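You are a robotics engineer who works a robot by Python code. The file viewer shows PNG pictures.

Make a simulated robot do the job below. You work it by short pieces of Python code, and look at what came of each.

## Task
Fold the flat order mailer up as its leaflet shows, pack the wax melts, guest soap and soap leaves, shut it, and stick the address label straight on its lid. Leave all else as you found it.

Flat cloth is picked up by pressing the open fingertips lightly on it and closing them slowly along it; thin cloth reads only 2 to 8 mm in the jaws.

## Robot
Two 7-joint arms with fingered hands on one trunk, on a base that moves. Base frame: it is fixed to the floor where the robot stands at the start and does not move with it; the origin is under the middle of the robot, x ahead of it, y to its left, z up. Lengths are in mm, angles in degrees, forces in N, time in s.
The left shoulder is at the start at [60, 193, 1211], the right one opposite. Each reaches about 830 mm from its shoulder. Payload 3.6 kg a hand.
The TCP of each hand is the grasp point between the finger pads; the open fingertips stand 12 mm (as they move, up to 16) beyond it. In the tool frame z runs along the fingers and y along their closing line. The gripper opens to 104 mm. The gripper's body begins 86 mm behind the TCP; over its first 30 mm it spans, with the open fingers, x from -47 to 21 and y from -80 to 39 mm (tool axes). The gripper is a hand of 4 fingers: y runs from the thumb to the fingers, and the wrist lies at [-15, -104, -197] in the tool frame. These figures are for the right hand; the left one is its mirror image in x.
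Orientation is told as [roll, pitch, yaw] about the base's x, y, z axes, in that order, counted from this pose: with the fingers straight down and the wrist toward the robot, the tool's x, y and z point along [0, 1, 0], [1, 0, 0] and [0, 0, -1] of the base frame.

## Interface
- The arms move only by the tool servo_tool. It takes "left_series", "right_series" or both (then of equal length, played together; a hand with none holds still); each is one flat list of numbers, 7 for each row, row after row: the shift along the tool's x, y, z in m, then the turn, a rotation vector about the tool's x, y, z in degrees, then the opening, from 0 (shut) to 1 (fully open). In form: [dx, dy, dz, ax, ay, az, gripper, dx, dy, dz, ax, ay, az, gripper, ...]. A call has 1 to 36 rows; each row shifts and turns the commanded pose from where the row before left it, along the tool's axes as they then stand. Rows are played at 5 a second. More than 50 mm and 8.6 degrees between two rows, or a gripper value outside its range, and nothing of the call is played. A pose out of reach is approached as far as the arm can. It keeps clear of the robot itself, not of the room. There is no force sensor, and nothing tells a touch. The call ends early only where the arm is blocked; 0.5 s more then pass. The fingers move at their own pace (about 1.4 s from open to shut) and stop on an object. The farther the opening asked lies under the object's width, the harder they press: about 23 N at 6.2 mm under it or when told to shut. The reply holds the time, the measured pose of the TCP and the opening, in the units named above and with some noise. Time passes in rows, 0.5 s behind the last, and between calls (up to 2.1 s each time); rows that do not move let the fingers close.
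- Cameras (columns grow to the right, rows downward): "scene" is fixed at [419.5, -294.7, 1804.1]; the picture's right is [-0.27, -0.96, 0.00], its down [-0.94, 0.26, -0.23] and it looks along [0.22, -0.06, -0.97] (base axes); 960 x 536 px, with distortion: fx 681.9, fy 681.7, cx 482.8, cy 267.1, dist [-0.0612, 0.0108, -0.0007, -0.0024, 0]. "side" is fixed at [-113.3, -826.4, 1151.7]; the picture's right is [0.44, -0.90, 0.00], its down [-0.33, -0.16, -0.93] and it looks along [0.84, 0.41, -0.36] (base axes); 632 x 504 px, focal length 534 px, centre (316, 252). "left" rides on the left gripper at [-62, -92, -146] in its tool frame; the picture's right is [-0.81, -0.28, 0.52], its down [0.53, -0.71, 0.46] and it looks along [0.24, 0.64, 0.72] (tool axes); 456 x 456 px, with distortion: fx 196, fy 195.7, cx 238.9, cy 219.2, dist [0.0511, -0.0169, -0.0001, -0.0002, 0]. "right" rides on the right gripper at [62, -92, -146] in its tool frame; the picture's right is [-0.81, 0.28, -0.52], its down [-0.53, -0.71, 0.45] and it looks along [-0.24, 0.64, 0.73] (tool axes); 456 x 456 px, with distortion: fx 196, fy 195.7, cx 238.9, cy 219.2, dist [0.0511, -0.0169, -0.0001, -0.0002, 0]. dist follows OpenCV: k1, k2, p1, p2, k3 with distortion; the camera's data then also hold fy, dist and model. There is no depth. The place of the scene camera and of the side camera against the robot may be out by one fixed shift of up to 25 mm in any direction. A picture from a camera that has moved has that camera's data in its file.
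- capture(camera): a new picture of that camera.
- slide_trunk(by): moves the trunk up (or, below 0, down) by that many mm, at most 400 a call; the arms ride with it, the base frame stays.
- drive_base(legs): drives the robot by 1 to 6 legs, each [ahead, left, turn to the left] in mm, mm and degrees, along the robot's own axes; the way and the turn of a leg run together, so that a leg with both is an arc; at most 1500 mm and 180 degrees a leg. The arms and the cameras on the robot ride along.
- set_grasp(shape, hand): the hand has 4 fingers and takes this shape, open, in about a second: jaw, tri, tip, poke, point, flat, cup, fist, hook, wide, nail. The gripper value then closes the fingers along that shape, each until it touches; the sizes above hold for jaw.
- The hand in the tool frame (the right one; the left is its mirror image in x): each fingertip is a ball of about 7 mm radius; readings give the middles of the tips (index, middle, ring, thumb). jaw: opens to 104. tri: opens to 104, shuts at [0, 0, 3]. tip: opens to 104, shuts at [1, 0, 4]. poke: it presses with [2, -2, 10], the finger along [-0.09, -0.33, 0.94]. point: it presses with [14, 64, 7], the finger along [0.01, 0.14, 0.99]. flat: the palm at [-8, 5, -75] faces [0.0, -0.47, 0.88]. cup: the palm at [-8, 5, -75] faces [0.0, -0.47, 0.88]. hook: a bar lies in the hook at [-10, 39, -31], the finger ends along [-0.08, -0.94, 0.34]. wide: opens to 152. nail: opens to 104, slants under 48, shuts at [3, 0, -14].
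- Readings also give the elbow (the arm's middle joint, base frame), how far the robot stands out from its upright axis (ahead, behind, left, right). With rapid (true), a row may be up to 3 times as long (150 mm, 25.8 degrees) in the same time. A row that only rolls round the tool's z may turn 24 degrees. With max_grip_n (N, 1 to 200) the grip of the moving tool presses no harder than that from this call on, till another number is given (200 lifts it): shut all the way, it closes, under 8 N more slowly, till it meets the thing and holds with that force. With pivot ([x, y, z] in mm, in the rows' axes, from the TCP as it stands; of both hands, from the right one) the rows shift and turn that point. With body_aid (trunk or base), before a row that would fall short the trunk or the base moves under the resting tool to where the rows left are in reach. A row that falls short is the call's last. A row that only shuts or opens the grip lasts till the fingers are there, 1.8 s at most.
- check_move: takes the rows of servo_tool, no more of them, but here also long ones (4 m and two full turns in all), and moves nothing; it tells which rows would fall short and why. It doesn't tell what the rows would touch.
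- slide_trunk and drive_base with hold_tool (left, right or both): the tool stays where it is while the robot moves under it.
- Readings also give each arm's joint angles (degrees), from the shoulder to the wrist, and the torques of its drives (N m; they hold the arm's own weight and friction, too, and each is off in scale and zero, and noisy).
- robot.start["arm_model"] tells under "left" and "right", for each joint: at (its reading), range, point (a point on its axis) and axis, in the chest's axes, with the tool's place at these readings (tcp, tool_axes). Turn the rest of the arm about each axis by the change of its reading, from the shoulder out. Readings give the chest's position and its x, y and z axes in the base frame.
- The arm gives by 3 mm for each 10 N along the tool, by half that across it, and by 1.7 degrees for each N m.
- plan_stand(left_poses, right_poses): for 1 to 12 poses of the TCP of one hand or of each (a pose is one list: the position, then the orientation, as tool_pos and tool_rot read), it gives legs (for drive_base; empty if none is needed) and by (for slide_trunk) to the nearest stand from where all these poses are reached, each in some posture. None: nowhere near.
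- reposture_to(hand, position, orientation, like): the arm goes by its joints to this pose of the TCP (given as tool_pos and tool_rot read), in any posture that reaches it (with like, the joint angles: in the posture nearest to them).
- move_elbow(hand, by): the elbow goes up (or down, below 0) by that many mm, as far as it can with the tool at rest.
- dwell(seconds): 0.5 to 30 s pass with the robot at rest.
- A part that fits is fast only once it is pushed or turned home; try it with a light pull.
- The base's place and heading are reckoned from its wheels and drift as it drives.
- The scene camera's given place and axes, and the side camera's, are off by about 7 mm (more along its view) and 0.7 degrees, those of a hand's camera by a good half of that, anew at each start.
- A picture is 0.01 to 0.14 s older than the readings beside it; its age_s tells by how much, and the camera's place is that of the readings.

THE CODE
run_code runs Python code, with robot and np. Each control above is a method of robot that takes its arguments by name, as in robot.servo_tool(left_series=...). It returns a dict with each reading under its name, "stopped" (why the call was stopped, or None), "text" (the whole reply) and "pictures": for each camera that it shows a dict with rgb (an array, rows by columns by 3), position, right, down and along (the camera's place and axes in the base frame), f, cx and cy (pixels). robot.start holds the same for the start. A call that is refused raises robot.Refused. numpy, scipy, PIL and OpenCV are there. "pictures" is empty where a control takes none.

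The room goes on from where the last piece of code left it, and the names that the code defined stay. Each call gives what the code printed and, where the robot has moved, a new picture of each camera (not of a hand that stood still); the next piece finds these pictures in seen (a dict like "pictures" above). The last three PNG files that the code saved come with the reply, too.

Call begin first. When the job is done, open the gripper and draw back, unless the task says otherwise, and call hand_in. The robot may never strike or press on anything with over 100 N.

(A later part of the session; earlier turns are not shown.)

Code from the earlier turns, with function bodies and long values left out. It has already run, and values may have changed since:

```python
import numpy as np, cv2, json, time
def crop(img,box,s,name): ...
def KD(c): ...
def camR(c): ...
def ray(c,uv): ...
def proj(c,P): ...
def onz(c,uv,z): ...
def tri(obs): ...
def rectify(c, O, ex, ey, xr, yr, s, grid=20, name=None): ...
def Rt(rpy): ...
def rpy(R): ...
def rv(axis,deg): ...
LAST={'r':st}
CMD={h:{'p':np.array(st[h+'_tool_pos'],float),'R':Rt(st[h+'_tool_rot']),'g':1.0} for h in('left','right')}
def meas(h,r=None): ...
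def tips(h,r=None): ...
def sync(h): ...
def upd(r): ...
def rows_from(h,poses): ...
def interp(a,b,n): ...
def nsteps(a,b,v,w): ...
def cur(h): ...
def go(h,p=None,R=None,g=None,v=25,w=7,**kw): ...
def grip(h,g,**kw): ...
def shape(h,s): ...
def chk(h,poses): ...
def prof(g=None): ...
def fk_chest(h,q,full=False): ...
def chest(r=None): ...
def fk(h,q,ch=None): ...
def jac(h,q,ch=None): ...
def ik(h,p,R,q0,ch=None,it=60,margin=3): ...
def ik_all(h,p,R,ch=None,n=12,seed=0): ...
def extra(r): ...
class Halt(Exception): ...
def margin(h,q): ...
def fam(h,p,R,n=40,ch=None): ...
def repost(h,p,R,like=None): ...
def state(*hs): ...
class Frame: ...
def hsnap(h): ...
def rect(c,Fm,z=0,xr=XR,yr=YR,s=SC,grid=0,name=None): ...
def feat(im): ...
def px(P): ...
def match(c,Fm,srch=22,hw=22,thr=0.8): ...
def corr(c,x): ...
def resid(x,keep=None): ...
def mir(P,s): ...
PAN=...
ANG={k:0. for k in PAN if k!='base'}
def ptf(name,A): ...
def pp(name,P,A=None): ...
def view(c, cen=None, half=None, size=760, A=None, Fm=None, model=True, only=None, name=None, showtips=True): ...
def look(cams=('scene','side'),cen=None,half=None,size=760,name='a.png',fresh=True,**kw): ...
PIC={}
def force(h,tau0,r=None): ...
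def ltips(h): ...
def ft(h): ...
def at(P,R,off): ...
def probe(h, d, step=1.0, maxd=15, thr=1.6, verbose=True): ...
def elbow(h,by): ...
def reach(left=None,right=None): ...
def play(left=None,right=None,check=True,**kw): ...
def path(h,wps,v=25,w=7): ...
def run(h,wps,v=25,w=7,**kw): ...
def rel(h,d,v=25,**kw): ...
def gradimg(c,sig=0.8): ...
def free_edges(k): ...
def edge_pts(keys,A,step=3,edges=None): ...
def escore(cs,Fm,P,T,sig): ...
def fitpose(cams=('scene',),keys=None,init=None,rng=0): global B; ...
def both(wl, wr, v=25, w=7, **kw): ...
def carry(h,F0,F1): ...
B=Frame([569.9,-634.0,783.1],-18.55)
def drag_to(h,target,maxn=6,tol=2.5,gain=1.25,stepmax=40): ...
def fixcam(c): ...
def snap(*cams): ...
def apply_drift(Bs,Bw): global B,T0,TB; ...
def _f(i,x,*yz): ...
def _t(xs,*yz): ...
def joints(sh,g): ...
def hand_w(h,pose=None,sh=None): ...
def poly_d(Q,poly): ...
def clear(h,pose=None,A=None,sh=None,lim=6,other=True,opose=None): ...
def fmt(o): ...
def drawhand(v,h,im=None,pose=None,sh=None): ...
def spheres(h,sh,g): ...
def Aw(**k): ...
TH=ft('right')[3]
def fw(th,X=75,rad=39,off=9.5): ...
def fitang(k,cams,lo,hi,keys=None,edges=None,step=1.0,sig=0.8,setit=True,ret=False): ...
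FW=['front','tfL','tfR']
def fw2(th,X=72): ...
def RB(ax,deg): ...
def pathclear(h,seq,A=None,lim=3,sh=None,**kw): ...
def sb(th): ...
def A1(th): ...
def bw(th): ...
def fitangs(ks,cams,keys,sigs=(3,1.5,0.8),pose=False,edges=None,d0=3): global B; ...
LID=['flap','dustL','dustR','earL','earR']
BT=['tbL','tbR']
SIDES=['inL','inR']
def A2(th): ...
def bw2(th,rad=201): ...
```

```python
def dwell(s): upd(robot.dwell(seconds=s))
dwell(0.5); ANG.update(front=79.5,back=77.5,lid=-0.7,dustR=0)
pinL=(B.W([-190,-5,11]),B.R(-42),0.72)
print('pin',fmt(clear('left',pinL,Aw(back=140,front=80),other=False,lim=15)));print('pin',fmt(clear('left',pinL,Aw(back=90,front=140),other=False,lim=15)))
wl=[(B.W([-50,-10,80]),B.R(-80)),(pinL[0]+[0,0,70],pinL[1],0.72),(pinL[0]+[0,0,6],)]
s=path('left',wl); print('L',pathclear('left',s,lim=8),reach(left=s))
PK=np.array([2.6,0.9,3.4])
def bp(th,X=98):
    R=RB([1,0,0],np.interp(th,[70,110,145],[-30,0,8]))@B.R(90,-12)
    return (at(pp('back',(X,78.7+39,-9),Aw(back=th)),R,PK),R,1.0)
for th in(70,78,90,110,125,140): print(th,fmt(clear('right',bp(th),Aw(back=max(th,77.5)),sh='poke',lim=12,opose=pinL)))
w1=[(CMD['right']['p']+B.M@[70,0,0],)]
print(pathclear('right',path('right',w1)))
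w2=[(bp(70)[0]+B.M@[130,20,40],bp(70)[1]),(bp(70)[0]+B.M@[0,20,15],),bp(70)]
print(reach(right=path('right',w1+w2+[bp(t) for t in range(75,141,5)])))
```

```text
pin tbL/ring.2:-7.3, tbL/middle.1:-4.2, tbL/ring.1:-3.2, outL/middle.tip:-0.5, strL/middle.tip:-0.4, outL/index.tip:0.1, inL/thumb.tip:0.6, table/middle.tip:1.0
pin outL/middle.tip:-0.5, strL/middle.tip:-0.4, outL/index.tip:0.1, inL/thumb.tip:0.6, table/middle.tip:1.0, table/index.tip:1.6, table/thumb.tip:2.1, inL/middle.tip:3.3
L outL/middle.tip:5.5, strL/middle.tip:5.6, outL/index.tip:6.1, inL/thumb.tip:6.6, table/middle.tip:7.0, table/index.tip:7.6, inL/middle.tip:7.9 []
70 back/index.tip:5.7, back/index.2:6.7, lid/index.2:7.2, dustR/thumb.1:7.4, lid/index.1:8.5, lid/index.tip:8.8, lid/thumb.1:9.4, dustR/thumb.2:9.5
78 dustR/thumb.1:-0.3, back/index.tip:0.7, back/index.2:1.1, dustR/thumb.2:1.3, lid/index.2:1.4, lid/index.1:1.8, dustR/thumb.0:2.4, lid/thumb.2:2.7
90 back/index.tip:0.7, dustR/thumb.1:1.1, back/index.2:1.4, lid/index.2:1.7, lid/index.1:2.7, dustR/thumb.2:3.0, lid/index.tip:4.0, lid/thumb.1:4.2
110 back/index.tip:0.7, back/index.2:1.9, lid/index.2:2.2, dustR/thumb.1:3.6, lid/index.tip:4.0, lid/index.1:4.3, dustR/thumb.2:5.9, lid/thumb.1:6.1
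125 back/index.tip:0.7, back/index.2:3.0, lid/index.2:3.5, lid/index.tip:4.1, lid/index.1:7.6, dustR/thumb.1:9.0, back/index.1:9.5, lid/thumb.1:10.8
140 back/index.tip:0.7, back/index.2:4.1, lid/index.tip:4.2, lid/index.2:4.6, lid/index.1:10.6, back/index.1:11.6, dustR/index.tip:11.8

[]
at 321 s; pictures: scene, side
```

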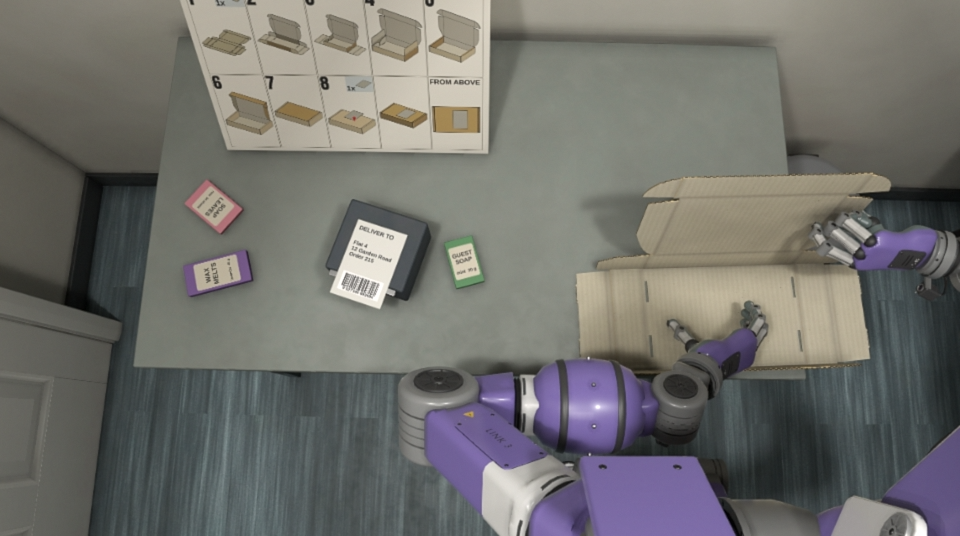

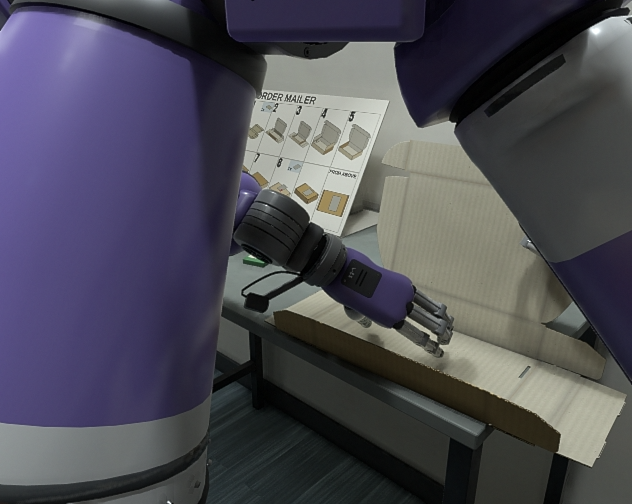

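```python
pinL=(B.W([-188,-16,11]),B.R(-42,1),0.62)
print('pin',fmt(clear('left',pinL,Aw(back=138,front=80),other=False,lim=5)))
run('left',[(B.W([-50,-10,80]),B.R(-80)),(pinL[0]+[0,0,65],pinL[1],0.62)]); grip('left',0.62); print(ft('left'))
run('left',[(pinL[0]+[0,0,4],),(pinL[0]+[0,0,-6],None,None,2)]); state('left'); print(ltips('left'))
def bp(th,X=98):
    R=RB([1,0,0],np.interp(th,[70,110,145],[-36,-5,8]))@B.R(90,-12)
    return (at(pp('back',(X,78.7+39,-9),Aw(back=th)),R,PK),R,1.0)
run('right',w1); shape('right','poke'); PK=ft('right')[0]; print(PK)
w2=[(bp(70)[0]+B.M@[130,20,40],bp(70)[1]),(bp(70)[0]+B.M@[0,20,15],),bp(70)]
print(pathclear('right',path('right',w2)))
run('right',w2); state('right')
run('right',[bp(t) for t in np.arange(73,137.1,4)]); state()
ANG.update(back=131,lid=0); PIC.update(snap('scene','side','left','right'))
fitangs(['back','lid'],('scene','side','left'),BT+LID+SIDES,pose=True)
look(('scene','side','left','right'),[0,20,70],230,fresh=False,name='a.png')
```

```text
pin outL/middle.tip:-1.2, strL/middle.tip:-1.2, outL/index.tip:-0.7, tbL/ring.1:0.2, table/middle.tip:0.4, table/index.tip:0.8, inL/thumb.tip:1.2, inL/middle.tip:1.7
[[ -5.9  39.1   3.9]
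 [ 11.1  38.7   3.5]
 [ 27.7  39.8  -0.1]
 [ -1.  -39.3   2.9]]
left [497.1, -513.8, 794.2] [-0.1, -0.1, -56.0] err [ 0.5 -1.6  6.1] w 63.7 q [53.9, 66.5, -76.8, 132.8, 18.3, -45.0, 42.8] elb [413.6, -147.8, 1085.7]
[[-157.3    8.2    7.4]
 [-169.3   20.1    8.1]
 [-180.3   32.9   11.2]
 [-212.3  -44.9    8.1]]
[2.1 3.9 3.9]

Traceback (most recent call last):
  File "code48", line 12, in <module>
    run('right',w2); state('right')
    ~~~^^^^^^^^^^^^
  File "code18", line 21, in run
    def run(h,wps,v=25,w=7,**kw): return play(**{h:path(h,wps,v,w)},**kw)
                                         ~~~~^^^^^^^^^^^^^^^^^^^^^^^^^^^^
  File "code18", line 12, in play
    if bad: raise Halt('not played: '+str(bad))
            ^^^^^^^^^^^^^^^^^^^^^^^^^^^^^^^^^^^
Halt: not played: ['right hand would fall short: row 15 (row 15: the arm is stretched; short by 5.0 mm and 6.0 degrees; another posture of the arm reaches the last pose; with body_aid the robot looks for a place from which the rows are in reach)']
at 330 s; pictures: scene, right, left, side
```

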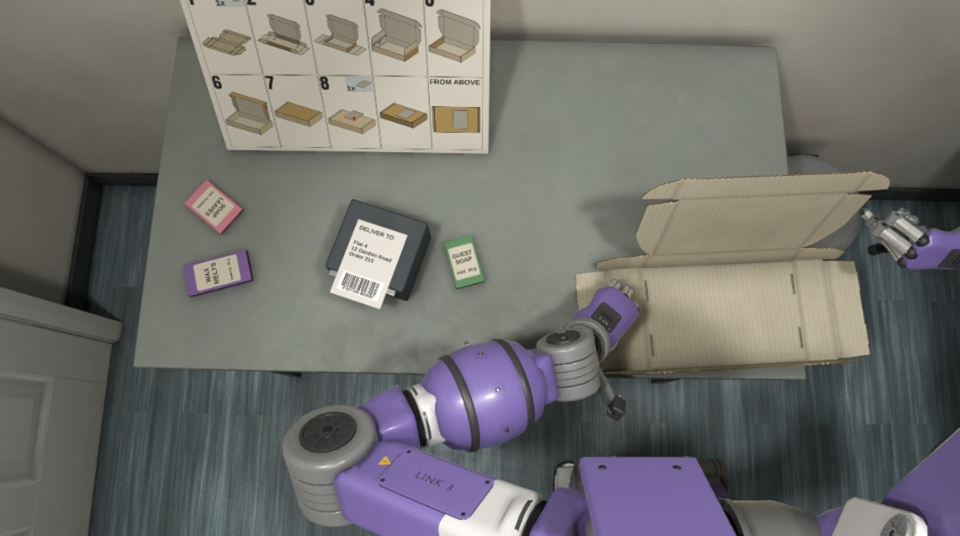

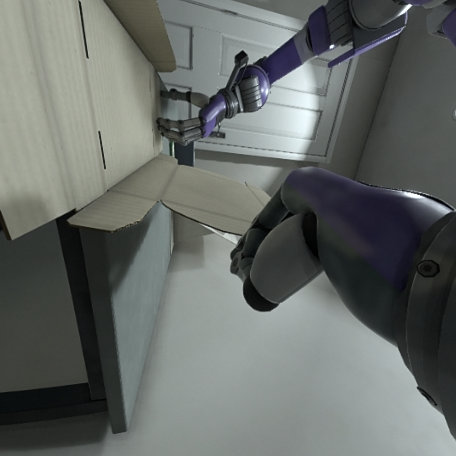

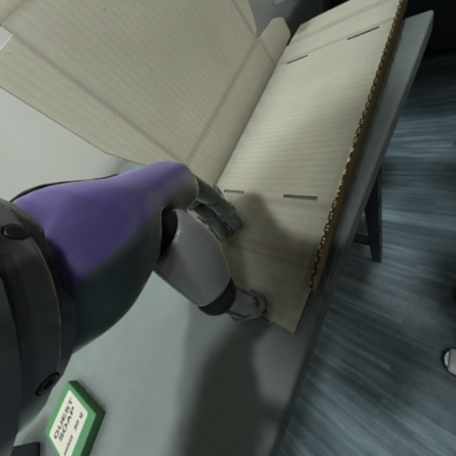

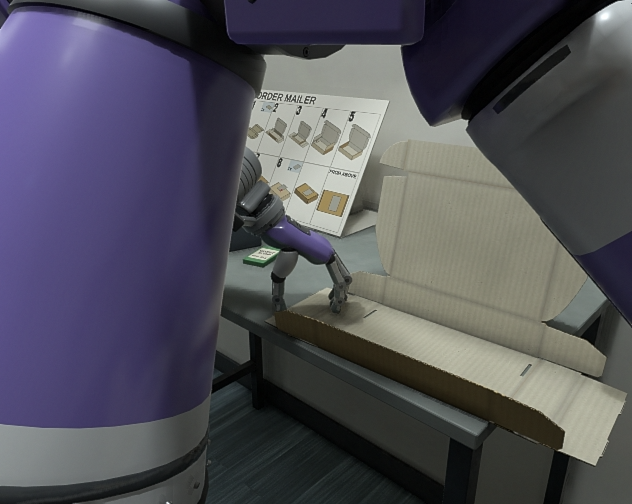

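```python
ALL=list(PAN)
PIC.update(snap('scene','side','left','right'))
fitangs(['back','front'],('scene','side','left'),ALL,pose=True); print(B)
w2=[(bp(70)[0]+B.M@[112,0,30],RB([1,0,0],-25)@B.R(85,-12)),(bp(70)[0]+B.M@[60,14,15],RB([1,0,0],-30)@B.R(88,-12)),(bp(70)[0]+B.M@[10,10,8],bp(70)[1]),bp(70)]
print(pathclear('right',path('right',w2,v=8),lim=6), reach(right=path('right',w2)))
look(('scene','side','left','right'),[0,20,70],230,fresh=False,name='a.png')
```

```text
{'back': 78.3, 'front': 79.6} score 1.23 [0.2 3.4 3.3]
Frame([470.7, -699.6, 783.1],-12.69)
back/index.tip:5.7 []
at 330 s; pictures: scene, side, a.png
```

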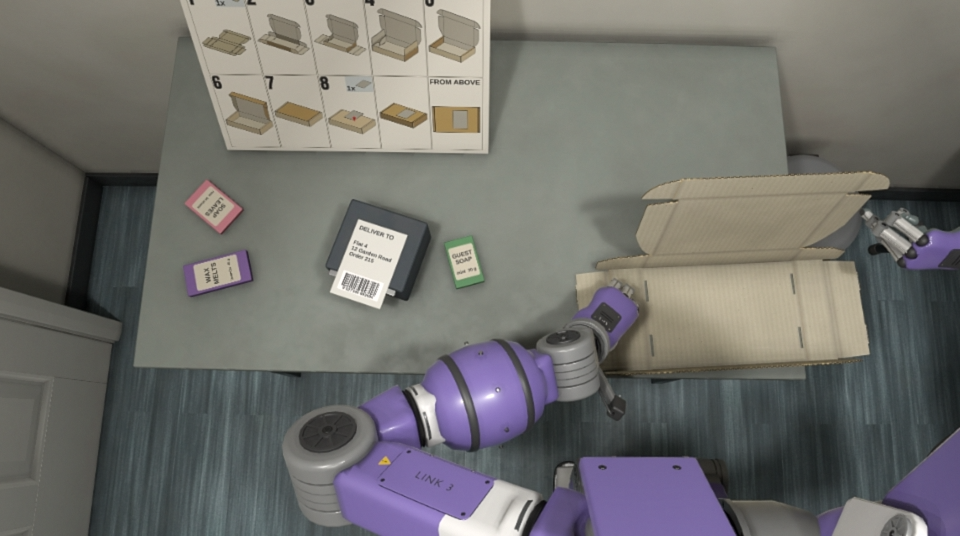

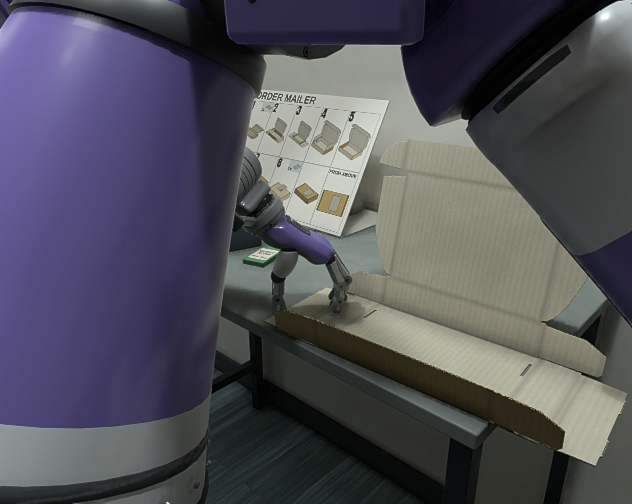

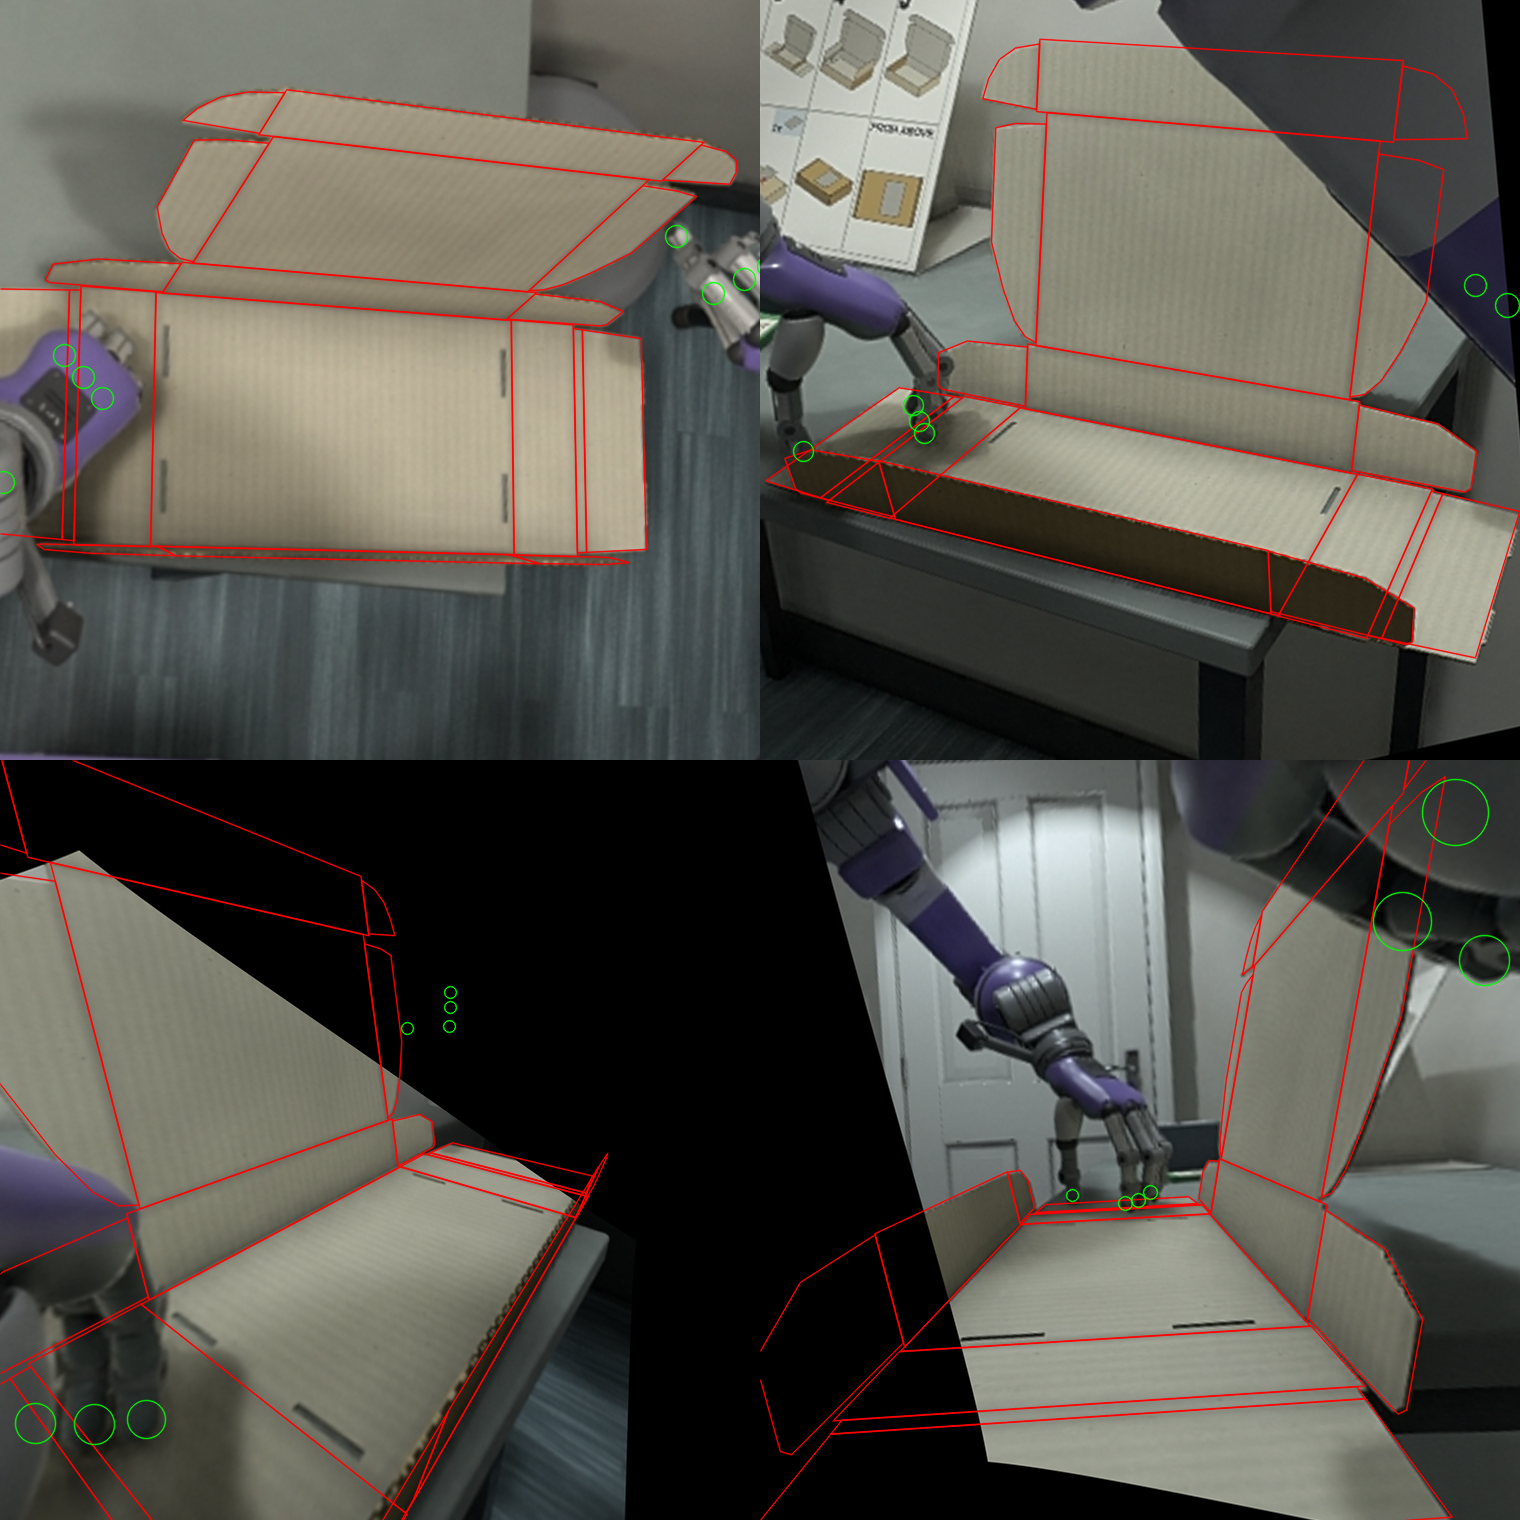

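```python
run('right',w2,v=20); state('right')
run('right',[bp(t) for t in np.arange(73,113.1,4)]); state()
ANG.update(back=108,lid=0); PIC.update(snap('scene','side','left','right'))
fitpose(('scene','left','side'),SIDES+FW,rng=6); fitang('back',('scene','side','left'),85,125,BT+LID)
look(('scene','side','left','right'),[0,20,70],230,fresh=False,name='a.png')
```

```text
right [551.2, -822.5, 819.0] [36.6, -9.6, 70.4] err [1.7 0.1 1.1] w 0.1 q [77.9, 21.9, -53.7, 34.3, -73.7, 100.1, 106.8] elb [366.1, -920.4, 1051.2]
left [497.0, -514.2, 794.3] [0.0, -0.3, -56.1] err [ 0.4 -2.   6.2] w 64.3 q [53.7, 66.4, -76.8, 132.8, 17.9, -45.0, 42.9] elb [411.5, -150.8, 1083.5]
right [520.8, -815.7, 826.2] [3.9, -11.9, 76.6] err [0.4 0.3 0.8] w 0.1 q [56.5, 45.8, -44.1, 89.4, -78.7, 71.9, 107.9] elb [229.3, -1000.8, 1023.8]
pose shift [ 0.6 -0.8] turn -0.19 score 1.31 Frame([469.8, -700.0, 783.1],-12.88) in T0 [ 94.2 -60.    0. ]
back = 106.0  by cam: [('scene', 103.0, 0.26), ('side', 106.0, 0.65), ('left', 106.0, 0.12)]
at 337 s; pictures: scene, right, side, a.png
```

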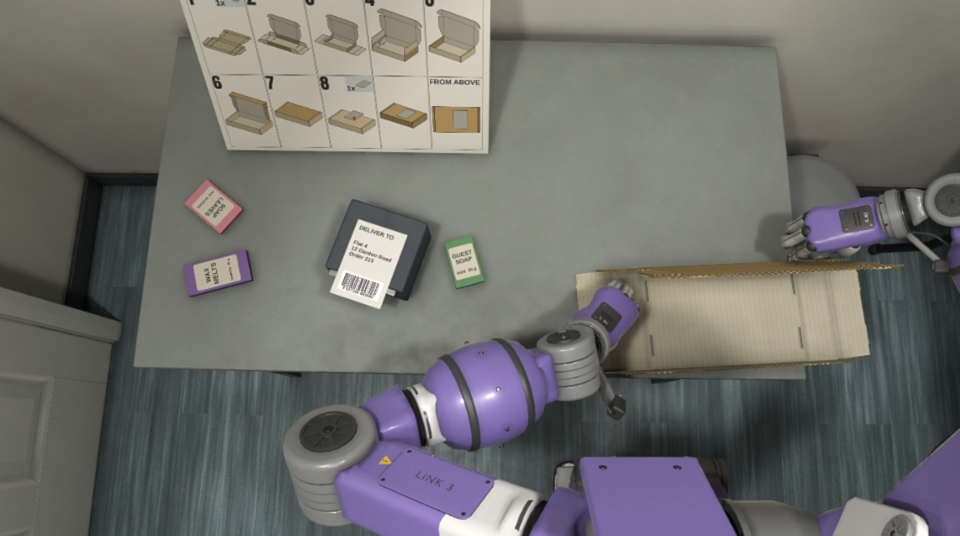

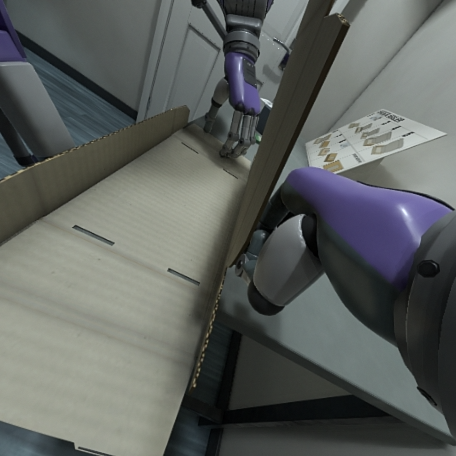

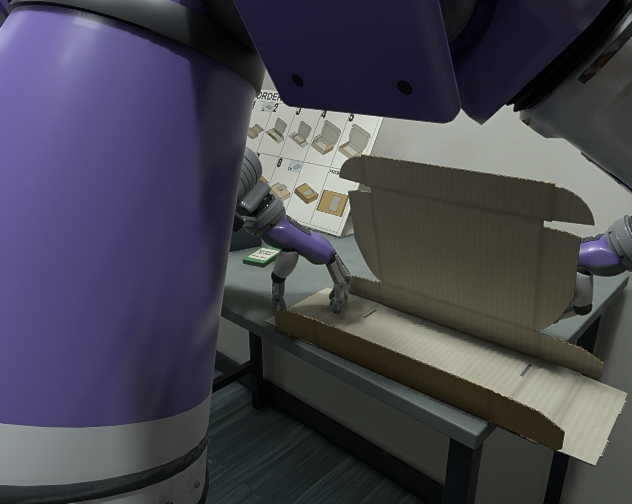

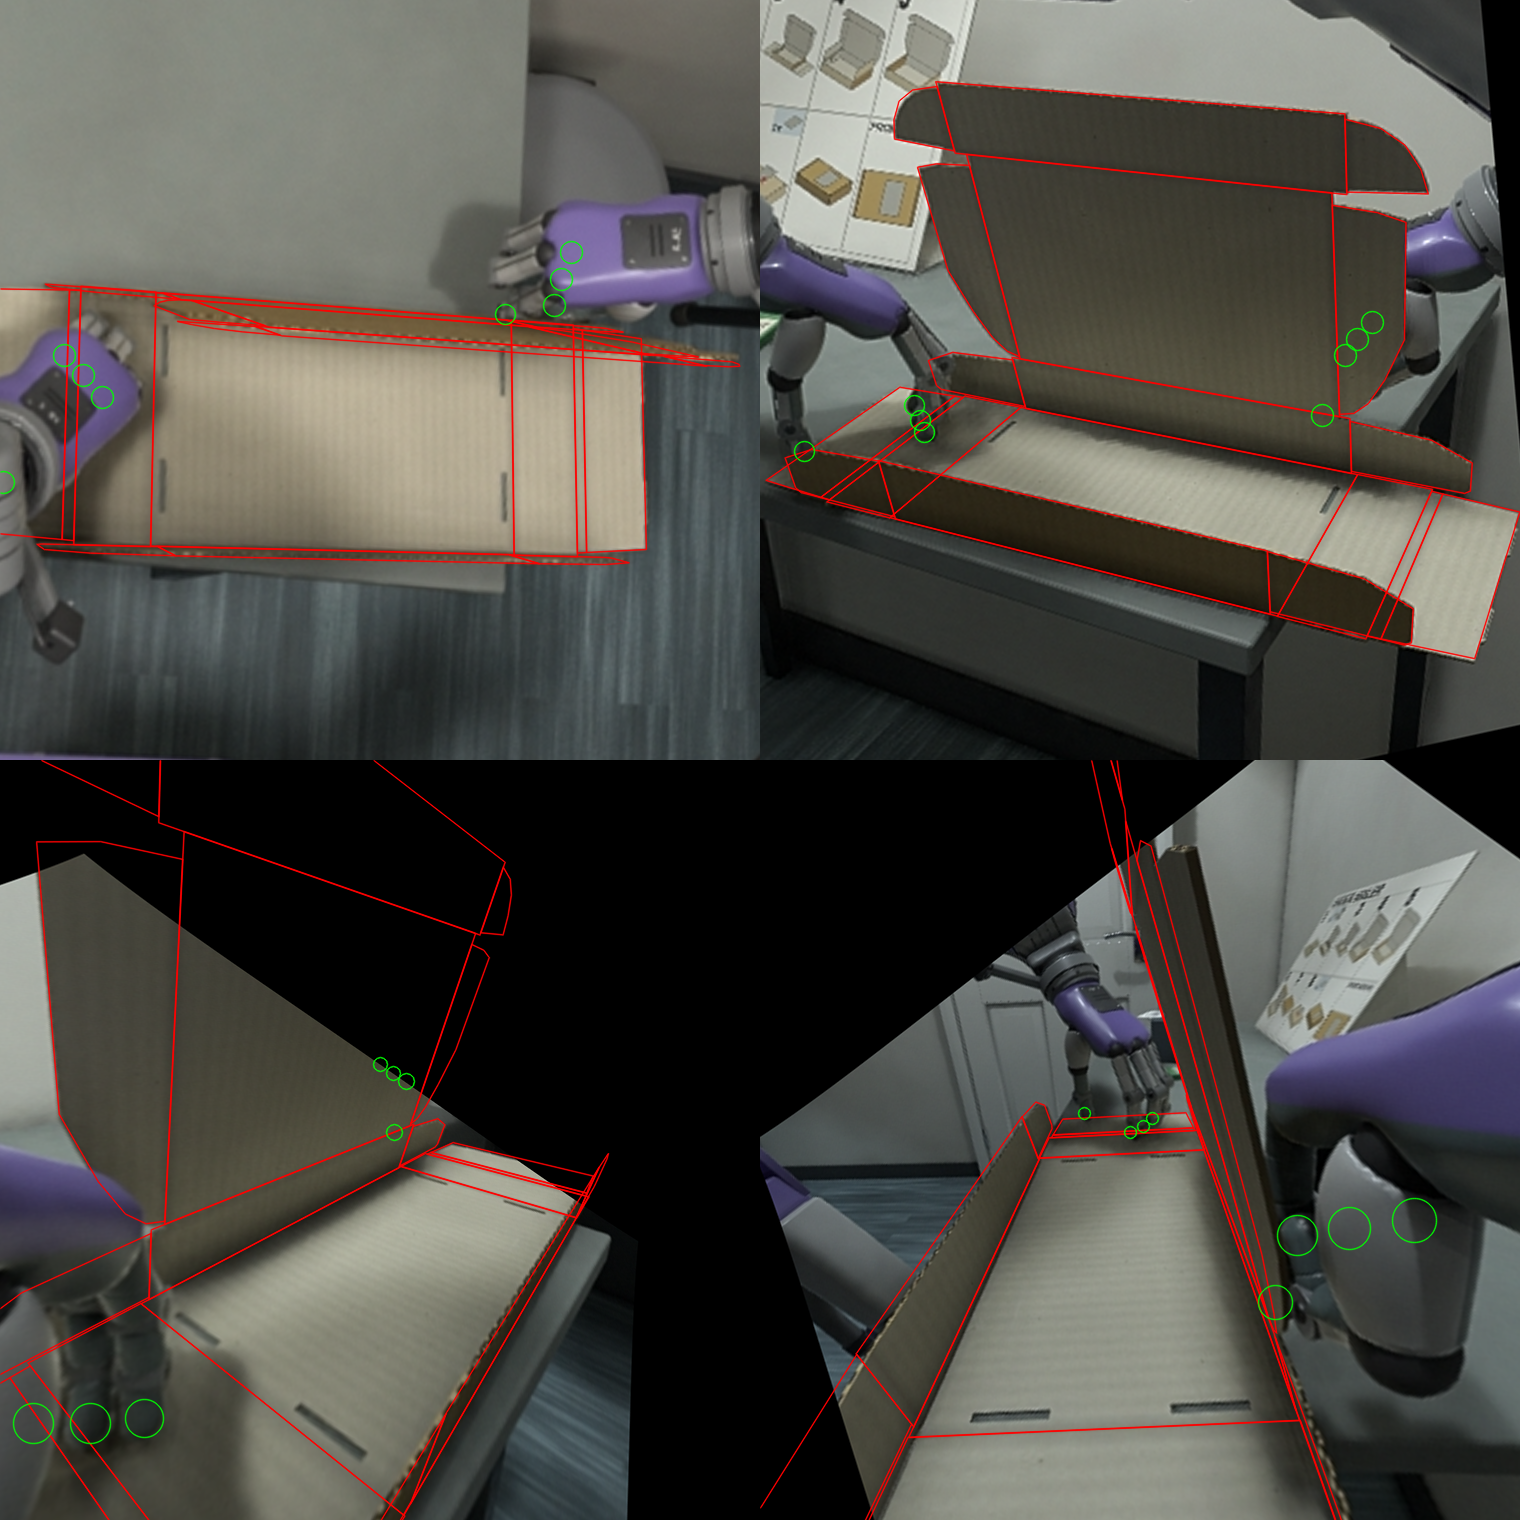

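```python
def bp(th,X=98):
    R=RB([1,0,0],np.interp(th,[70,110,145],[-36,-5,8]))@B.R(90,-12)
    return (at(pp('back',(X,78.7+np.interp(th,[113,145],[39,35]),-9),Aw(back=th)),R,PK),R,1.0)
run('right',[bp(t) for t in np.arange(116,140.1,3)]); state()
PIC.update(snap('scene','side','left','right'))
fitpose(('scene','left','side'),SIDES+FW,rng=6); fitang('back',('scene','side','left'),110,150,BT+LID)
look(('scene','side','left','right'),[0,20,70],230,fresh=False,name='a.png')
```

```text
left [497.1, -514.3, 794.4] [0.0, -0.4, -56.1] err [ 0.5 -2.1  6.3] w 64.2 q [53.7, 66.4, -76.8, 132.8, 17.8, -44.9, 43.0] elb [411.5, -150.8, 1083.5]
right [505.7, -814.6, 819.0] [-6.2, -11.8, 78.4] err [ 1.3 -1.4  2.9] w 0.1 q [48.3, 51.2, -41.5, 99.4, -81.4, 61.6, 103.1] elb [187.8, -1011.5, 1028.8]
pose shift [0.1 0.7] turn 0.03 score 1.03 Frame([470.4, -700.3, 783.1],-12.85) in T0 [ 94.3 -59.3   0. ]
back = 130.0  by cam: [('scene', 130.0, 0.55), ('side', 130.0, 0.44), ('left', 130.0, 0.08)]
at 339 s; pictures: scene, right, side, a.png
```

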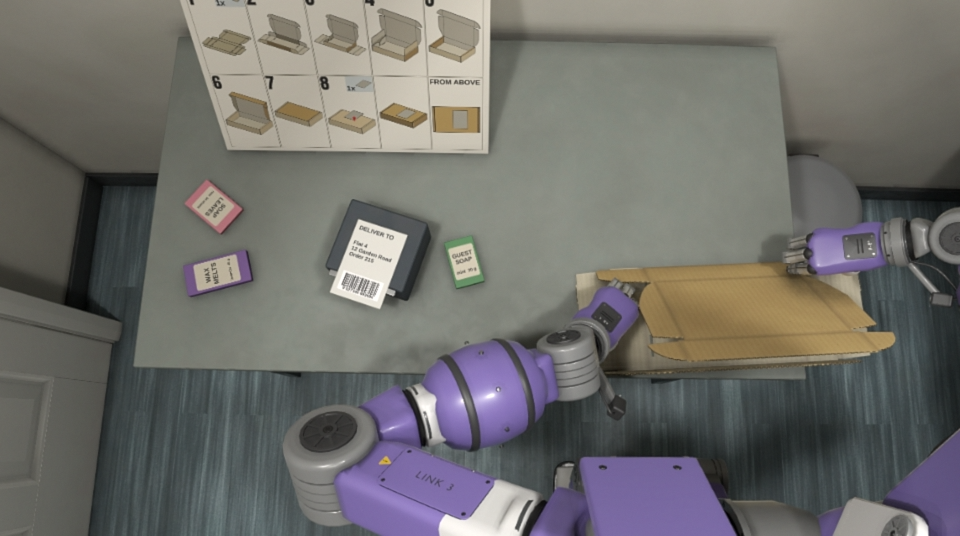

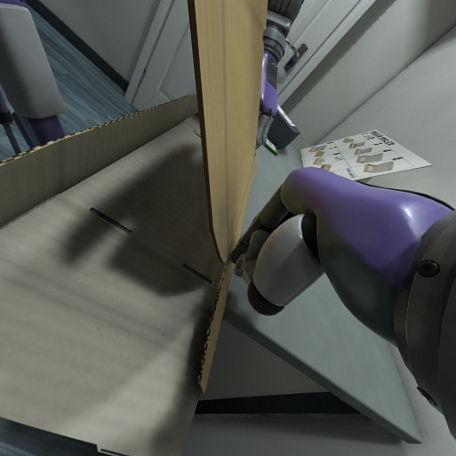

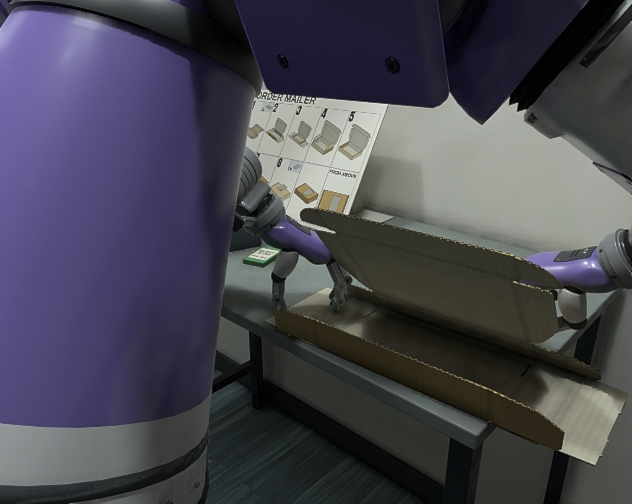

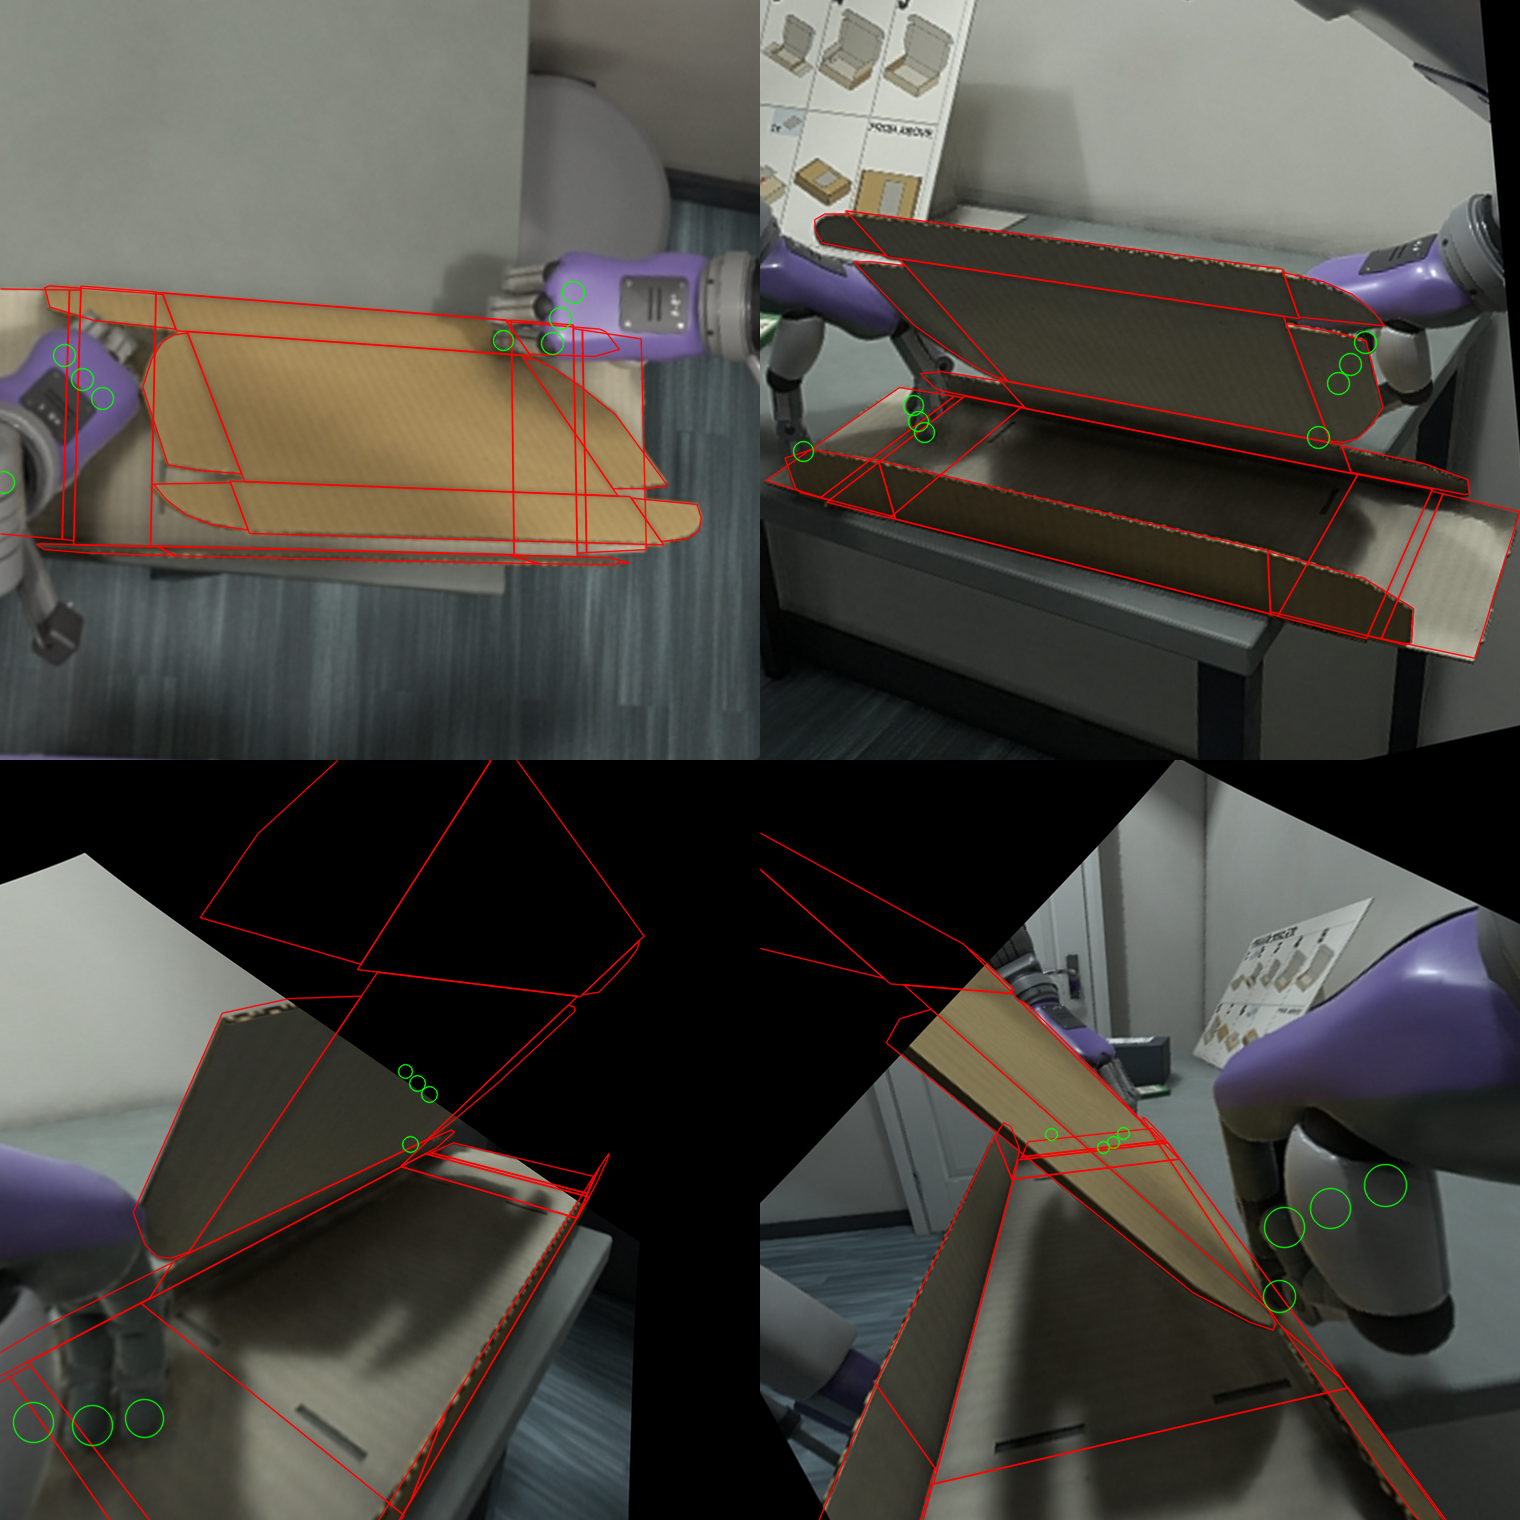

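```python
run('right',[bp(t) for t in (142,144,146,147)]); state('right')
PIC.update(snap('scene','side')); fitang('back',('scene','side'),110,150,BT+LID)
run('right',[bp(t) for t in np.arange(143,76,-5)])
PIC.update(snap('scene','side','left','right'))
fitpose(('scene','left','side'),SIDES+FW); fitang('back',('scene','side','left'),70,110,BT+LID,step=0.5); fitangs(['back','lid'],('scene','side'),BT+LID,sigs=(1.5,.8))
look(('scene','side','left','right'),[0,20,70],230,fresh=False,name='a.png')
```

```text
right [504.5, -811.3, 816.3] [-8.5, -11.8, 78.8] err [2.4 1.5 3.3] w 0.1 q [46.6, 51.9, -41.0, 100.7, -81.8, 59.3, 101.6] elb [185.0, -1012.8, 1024.3]
back = 133.0  by cam: [('scene', 133.0, 0.65), ('side', 133.0, 0.39)]
pose shift [-0.2 -1. ] turn -0.05 score 1.34 Frame([469.5, -699.9, 783.1],-12.90) in T0 [ 94.3 -60.3   0. ]
back = 103.5  by cam: [('scene', 102.0, 0.48), ('side', 103.5, 0.66), ('left', 102.5, 0.09)]
{'back': 104.2, 'lid': -1.1} score 1.01
at 343 s; pictures: scene, right, side, a.png
```

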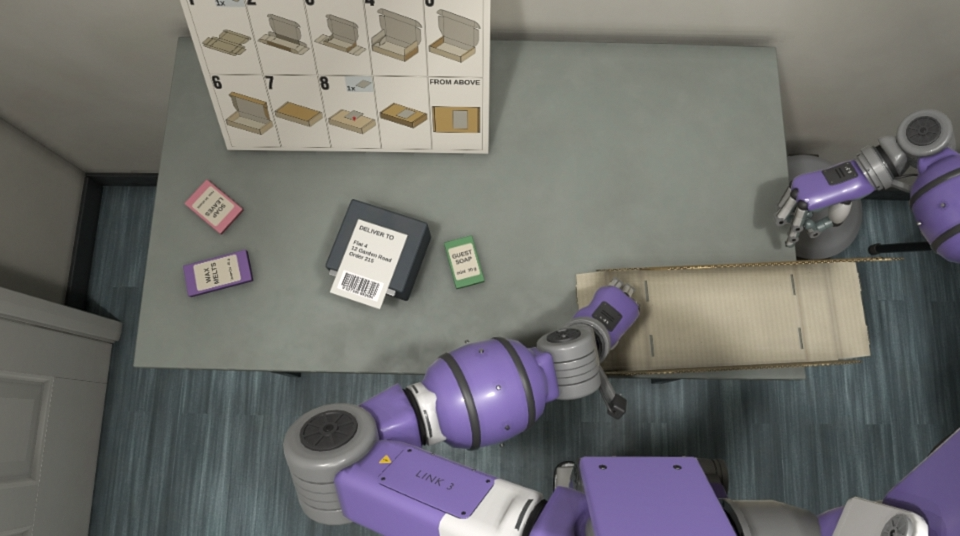

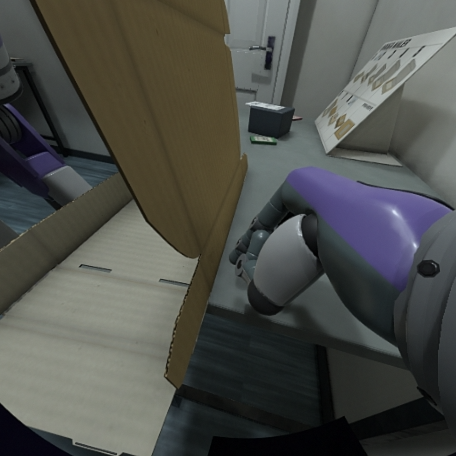

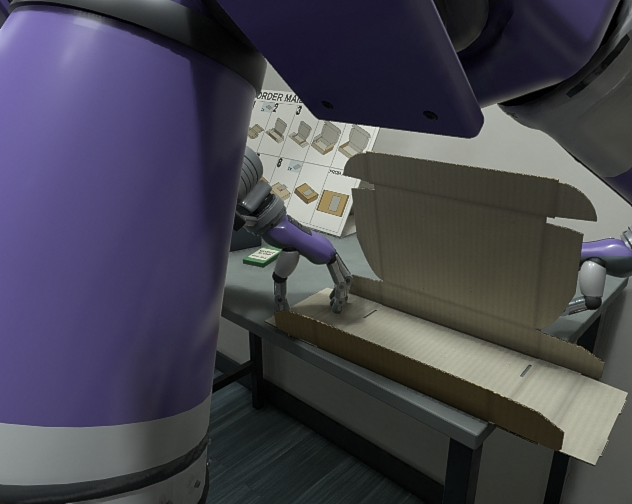

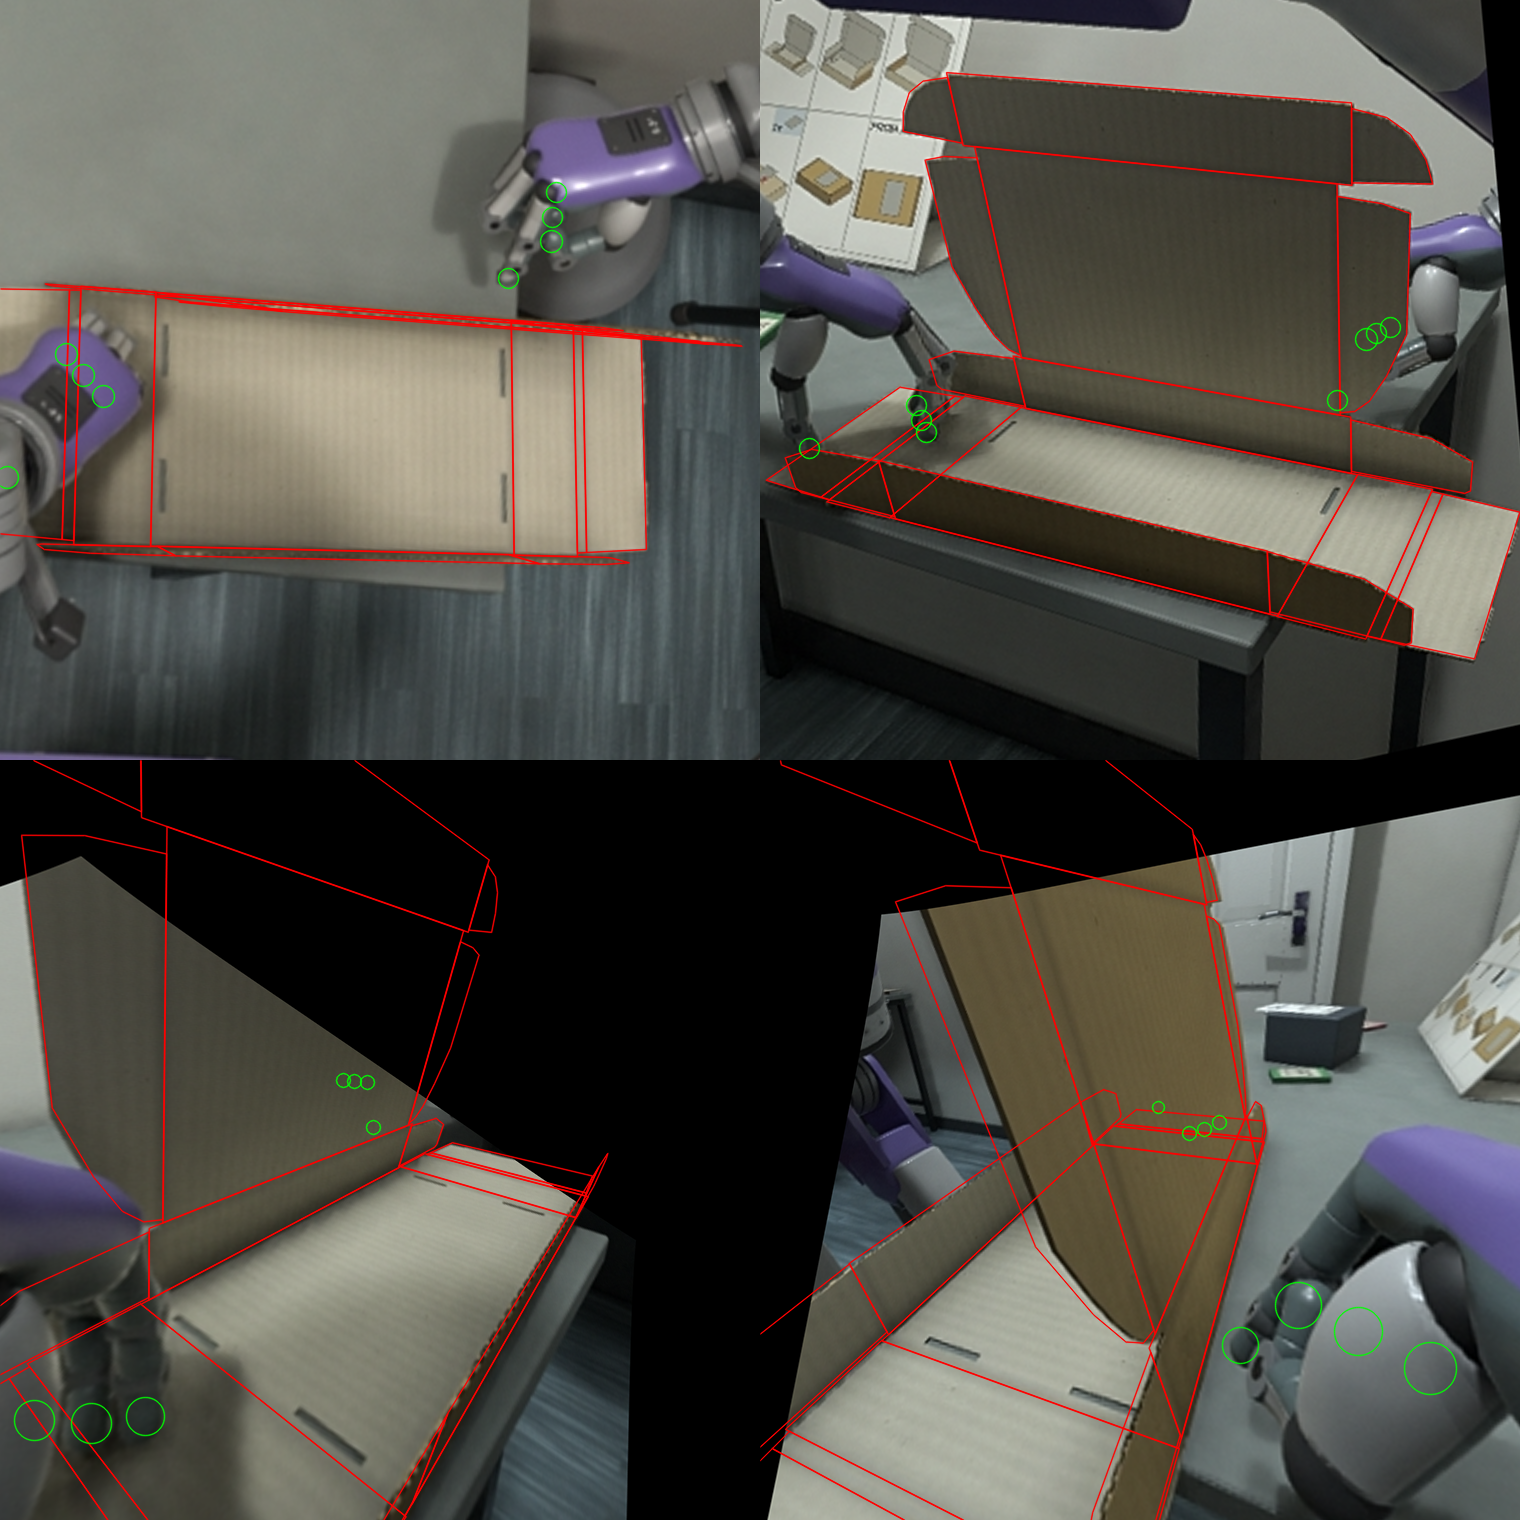

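```python
ANG.update(back=104,lid=-1)
def lp(th,r=150,X=95):
    R=B.R(35,-55); return (at(pp('lid',(X,78.7+r,8),Aw(back=th,lid=0)),R,PK),R,1.0)
w=[(CMD['right']['p']+B.M@[60,8,10],RB([1,0,0],-20)@B.R(88,-12)),(B.W([215,80,90]),B.R(75,-25)),(B.W([215,-10,130]),B.R(50,-45)),lp(114)]
s=path('right',w,v=10); print(pathclear('right',s,lim=10),reach(right=s))
run('right',w)
for tgt in (88,):
    run('right',[lp(t) for t in np.arange(108,tgt-.1,-2)]); PIC.update(snap('scene','side')); fitang('back',('scene','side'),70,110,BT+LID,step=0.5)
    run('right',[lp(t) for t in np.arange(tgt+2,112,3)]); PIC.update(snap('scene','side')); fitang('back',('scene','side'),70,110,BT+LID,step=0.5)
state()
```

```text
[]
back = 88.0  by cam: [('scene', 87.5, 0.34), ('side', 88.5, 0.16)]
back = 88.5  by cam: [('scene', 88.5, 0.45), ('side', 89.0, 0.13)]
left [497.2, -515.0, 794.4] [0.0, -0.1, -56.1] err [ 0.6 -2.8  6.3] w 62.1 q [53.9, 66.2, -76.9, 132.5, 18.4, -44.9, 42.7] elb [413.4, -147.0, 1080.9]
right [462.1, -800.4, 921.3] [-0.2, -55.3, 22.4] err [1. 0. 2.] w 0.1 q [-13.1, 38.0, 1.0, 127.5, -36.1, 18.3, 65.6] elb [-24.0, -906.0, 999.8]
at 352 s; pictures: scene, right, side
```

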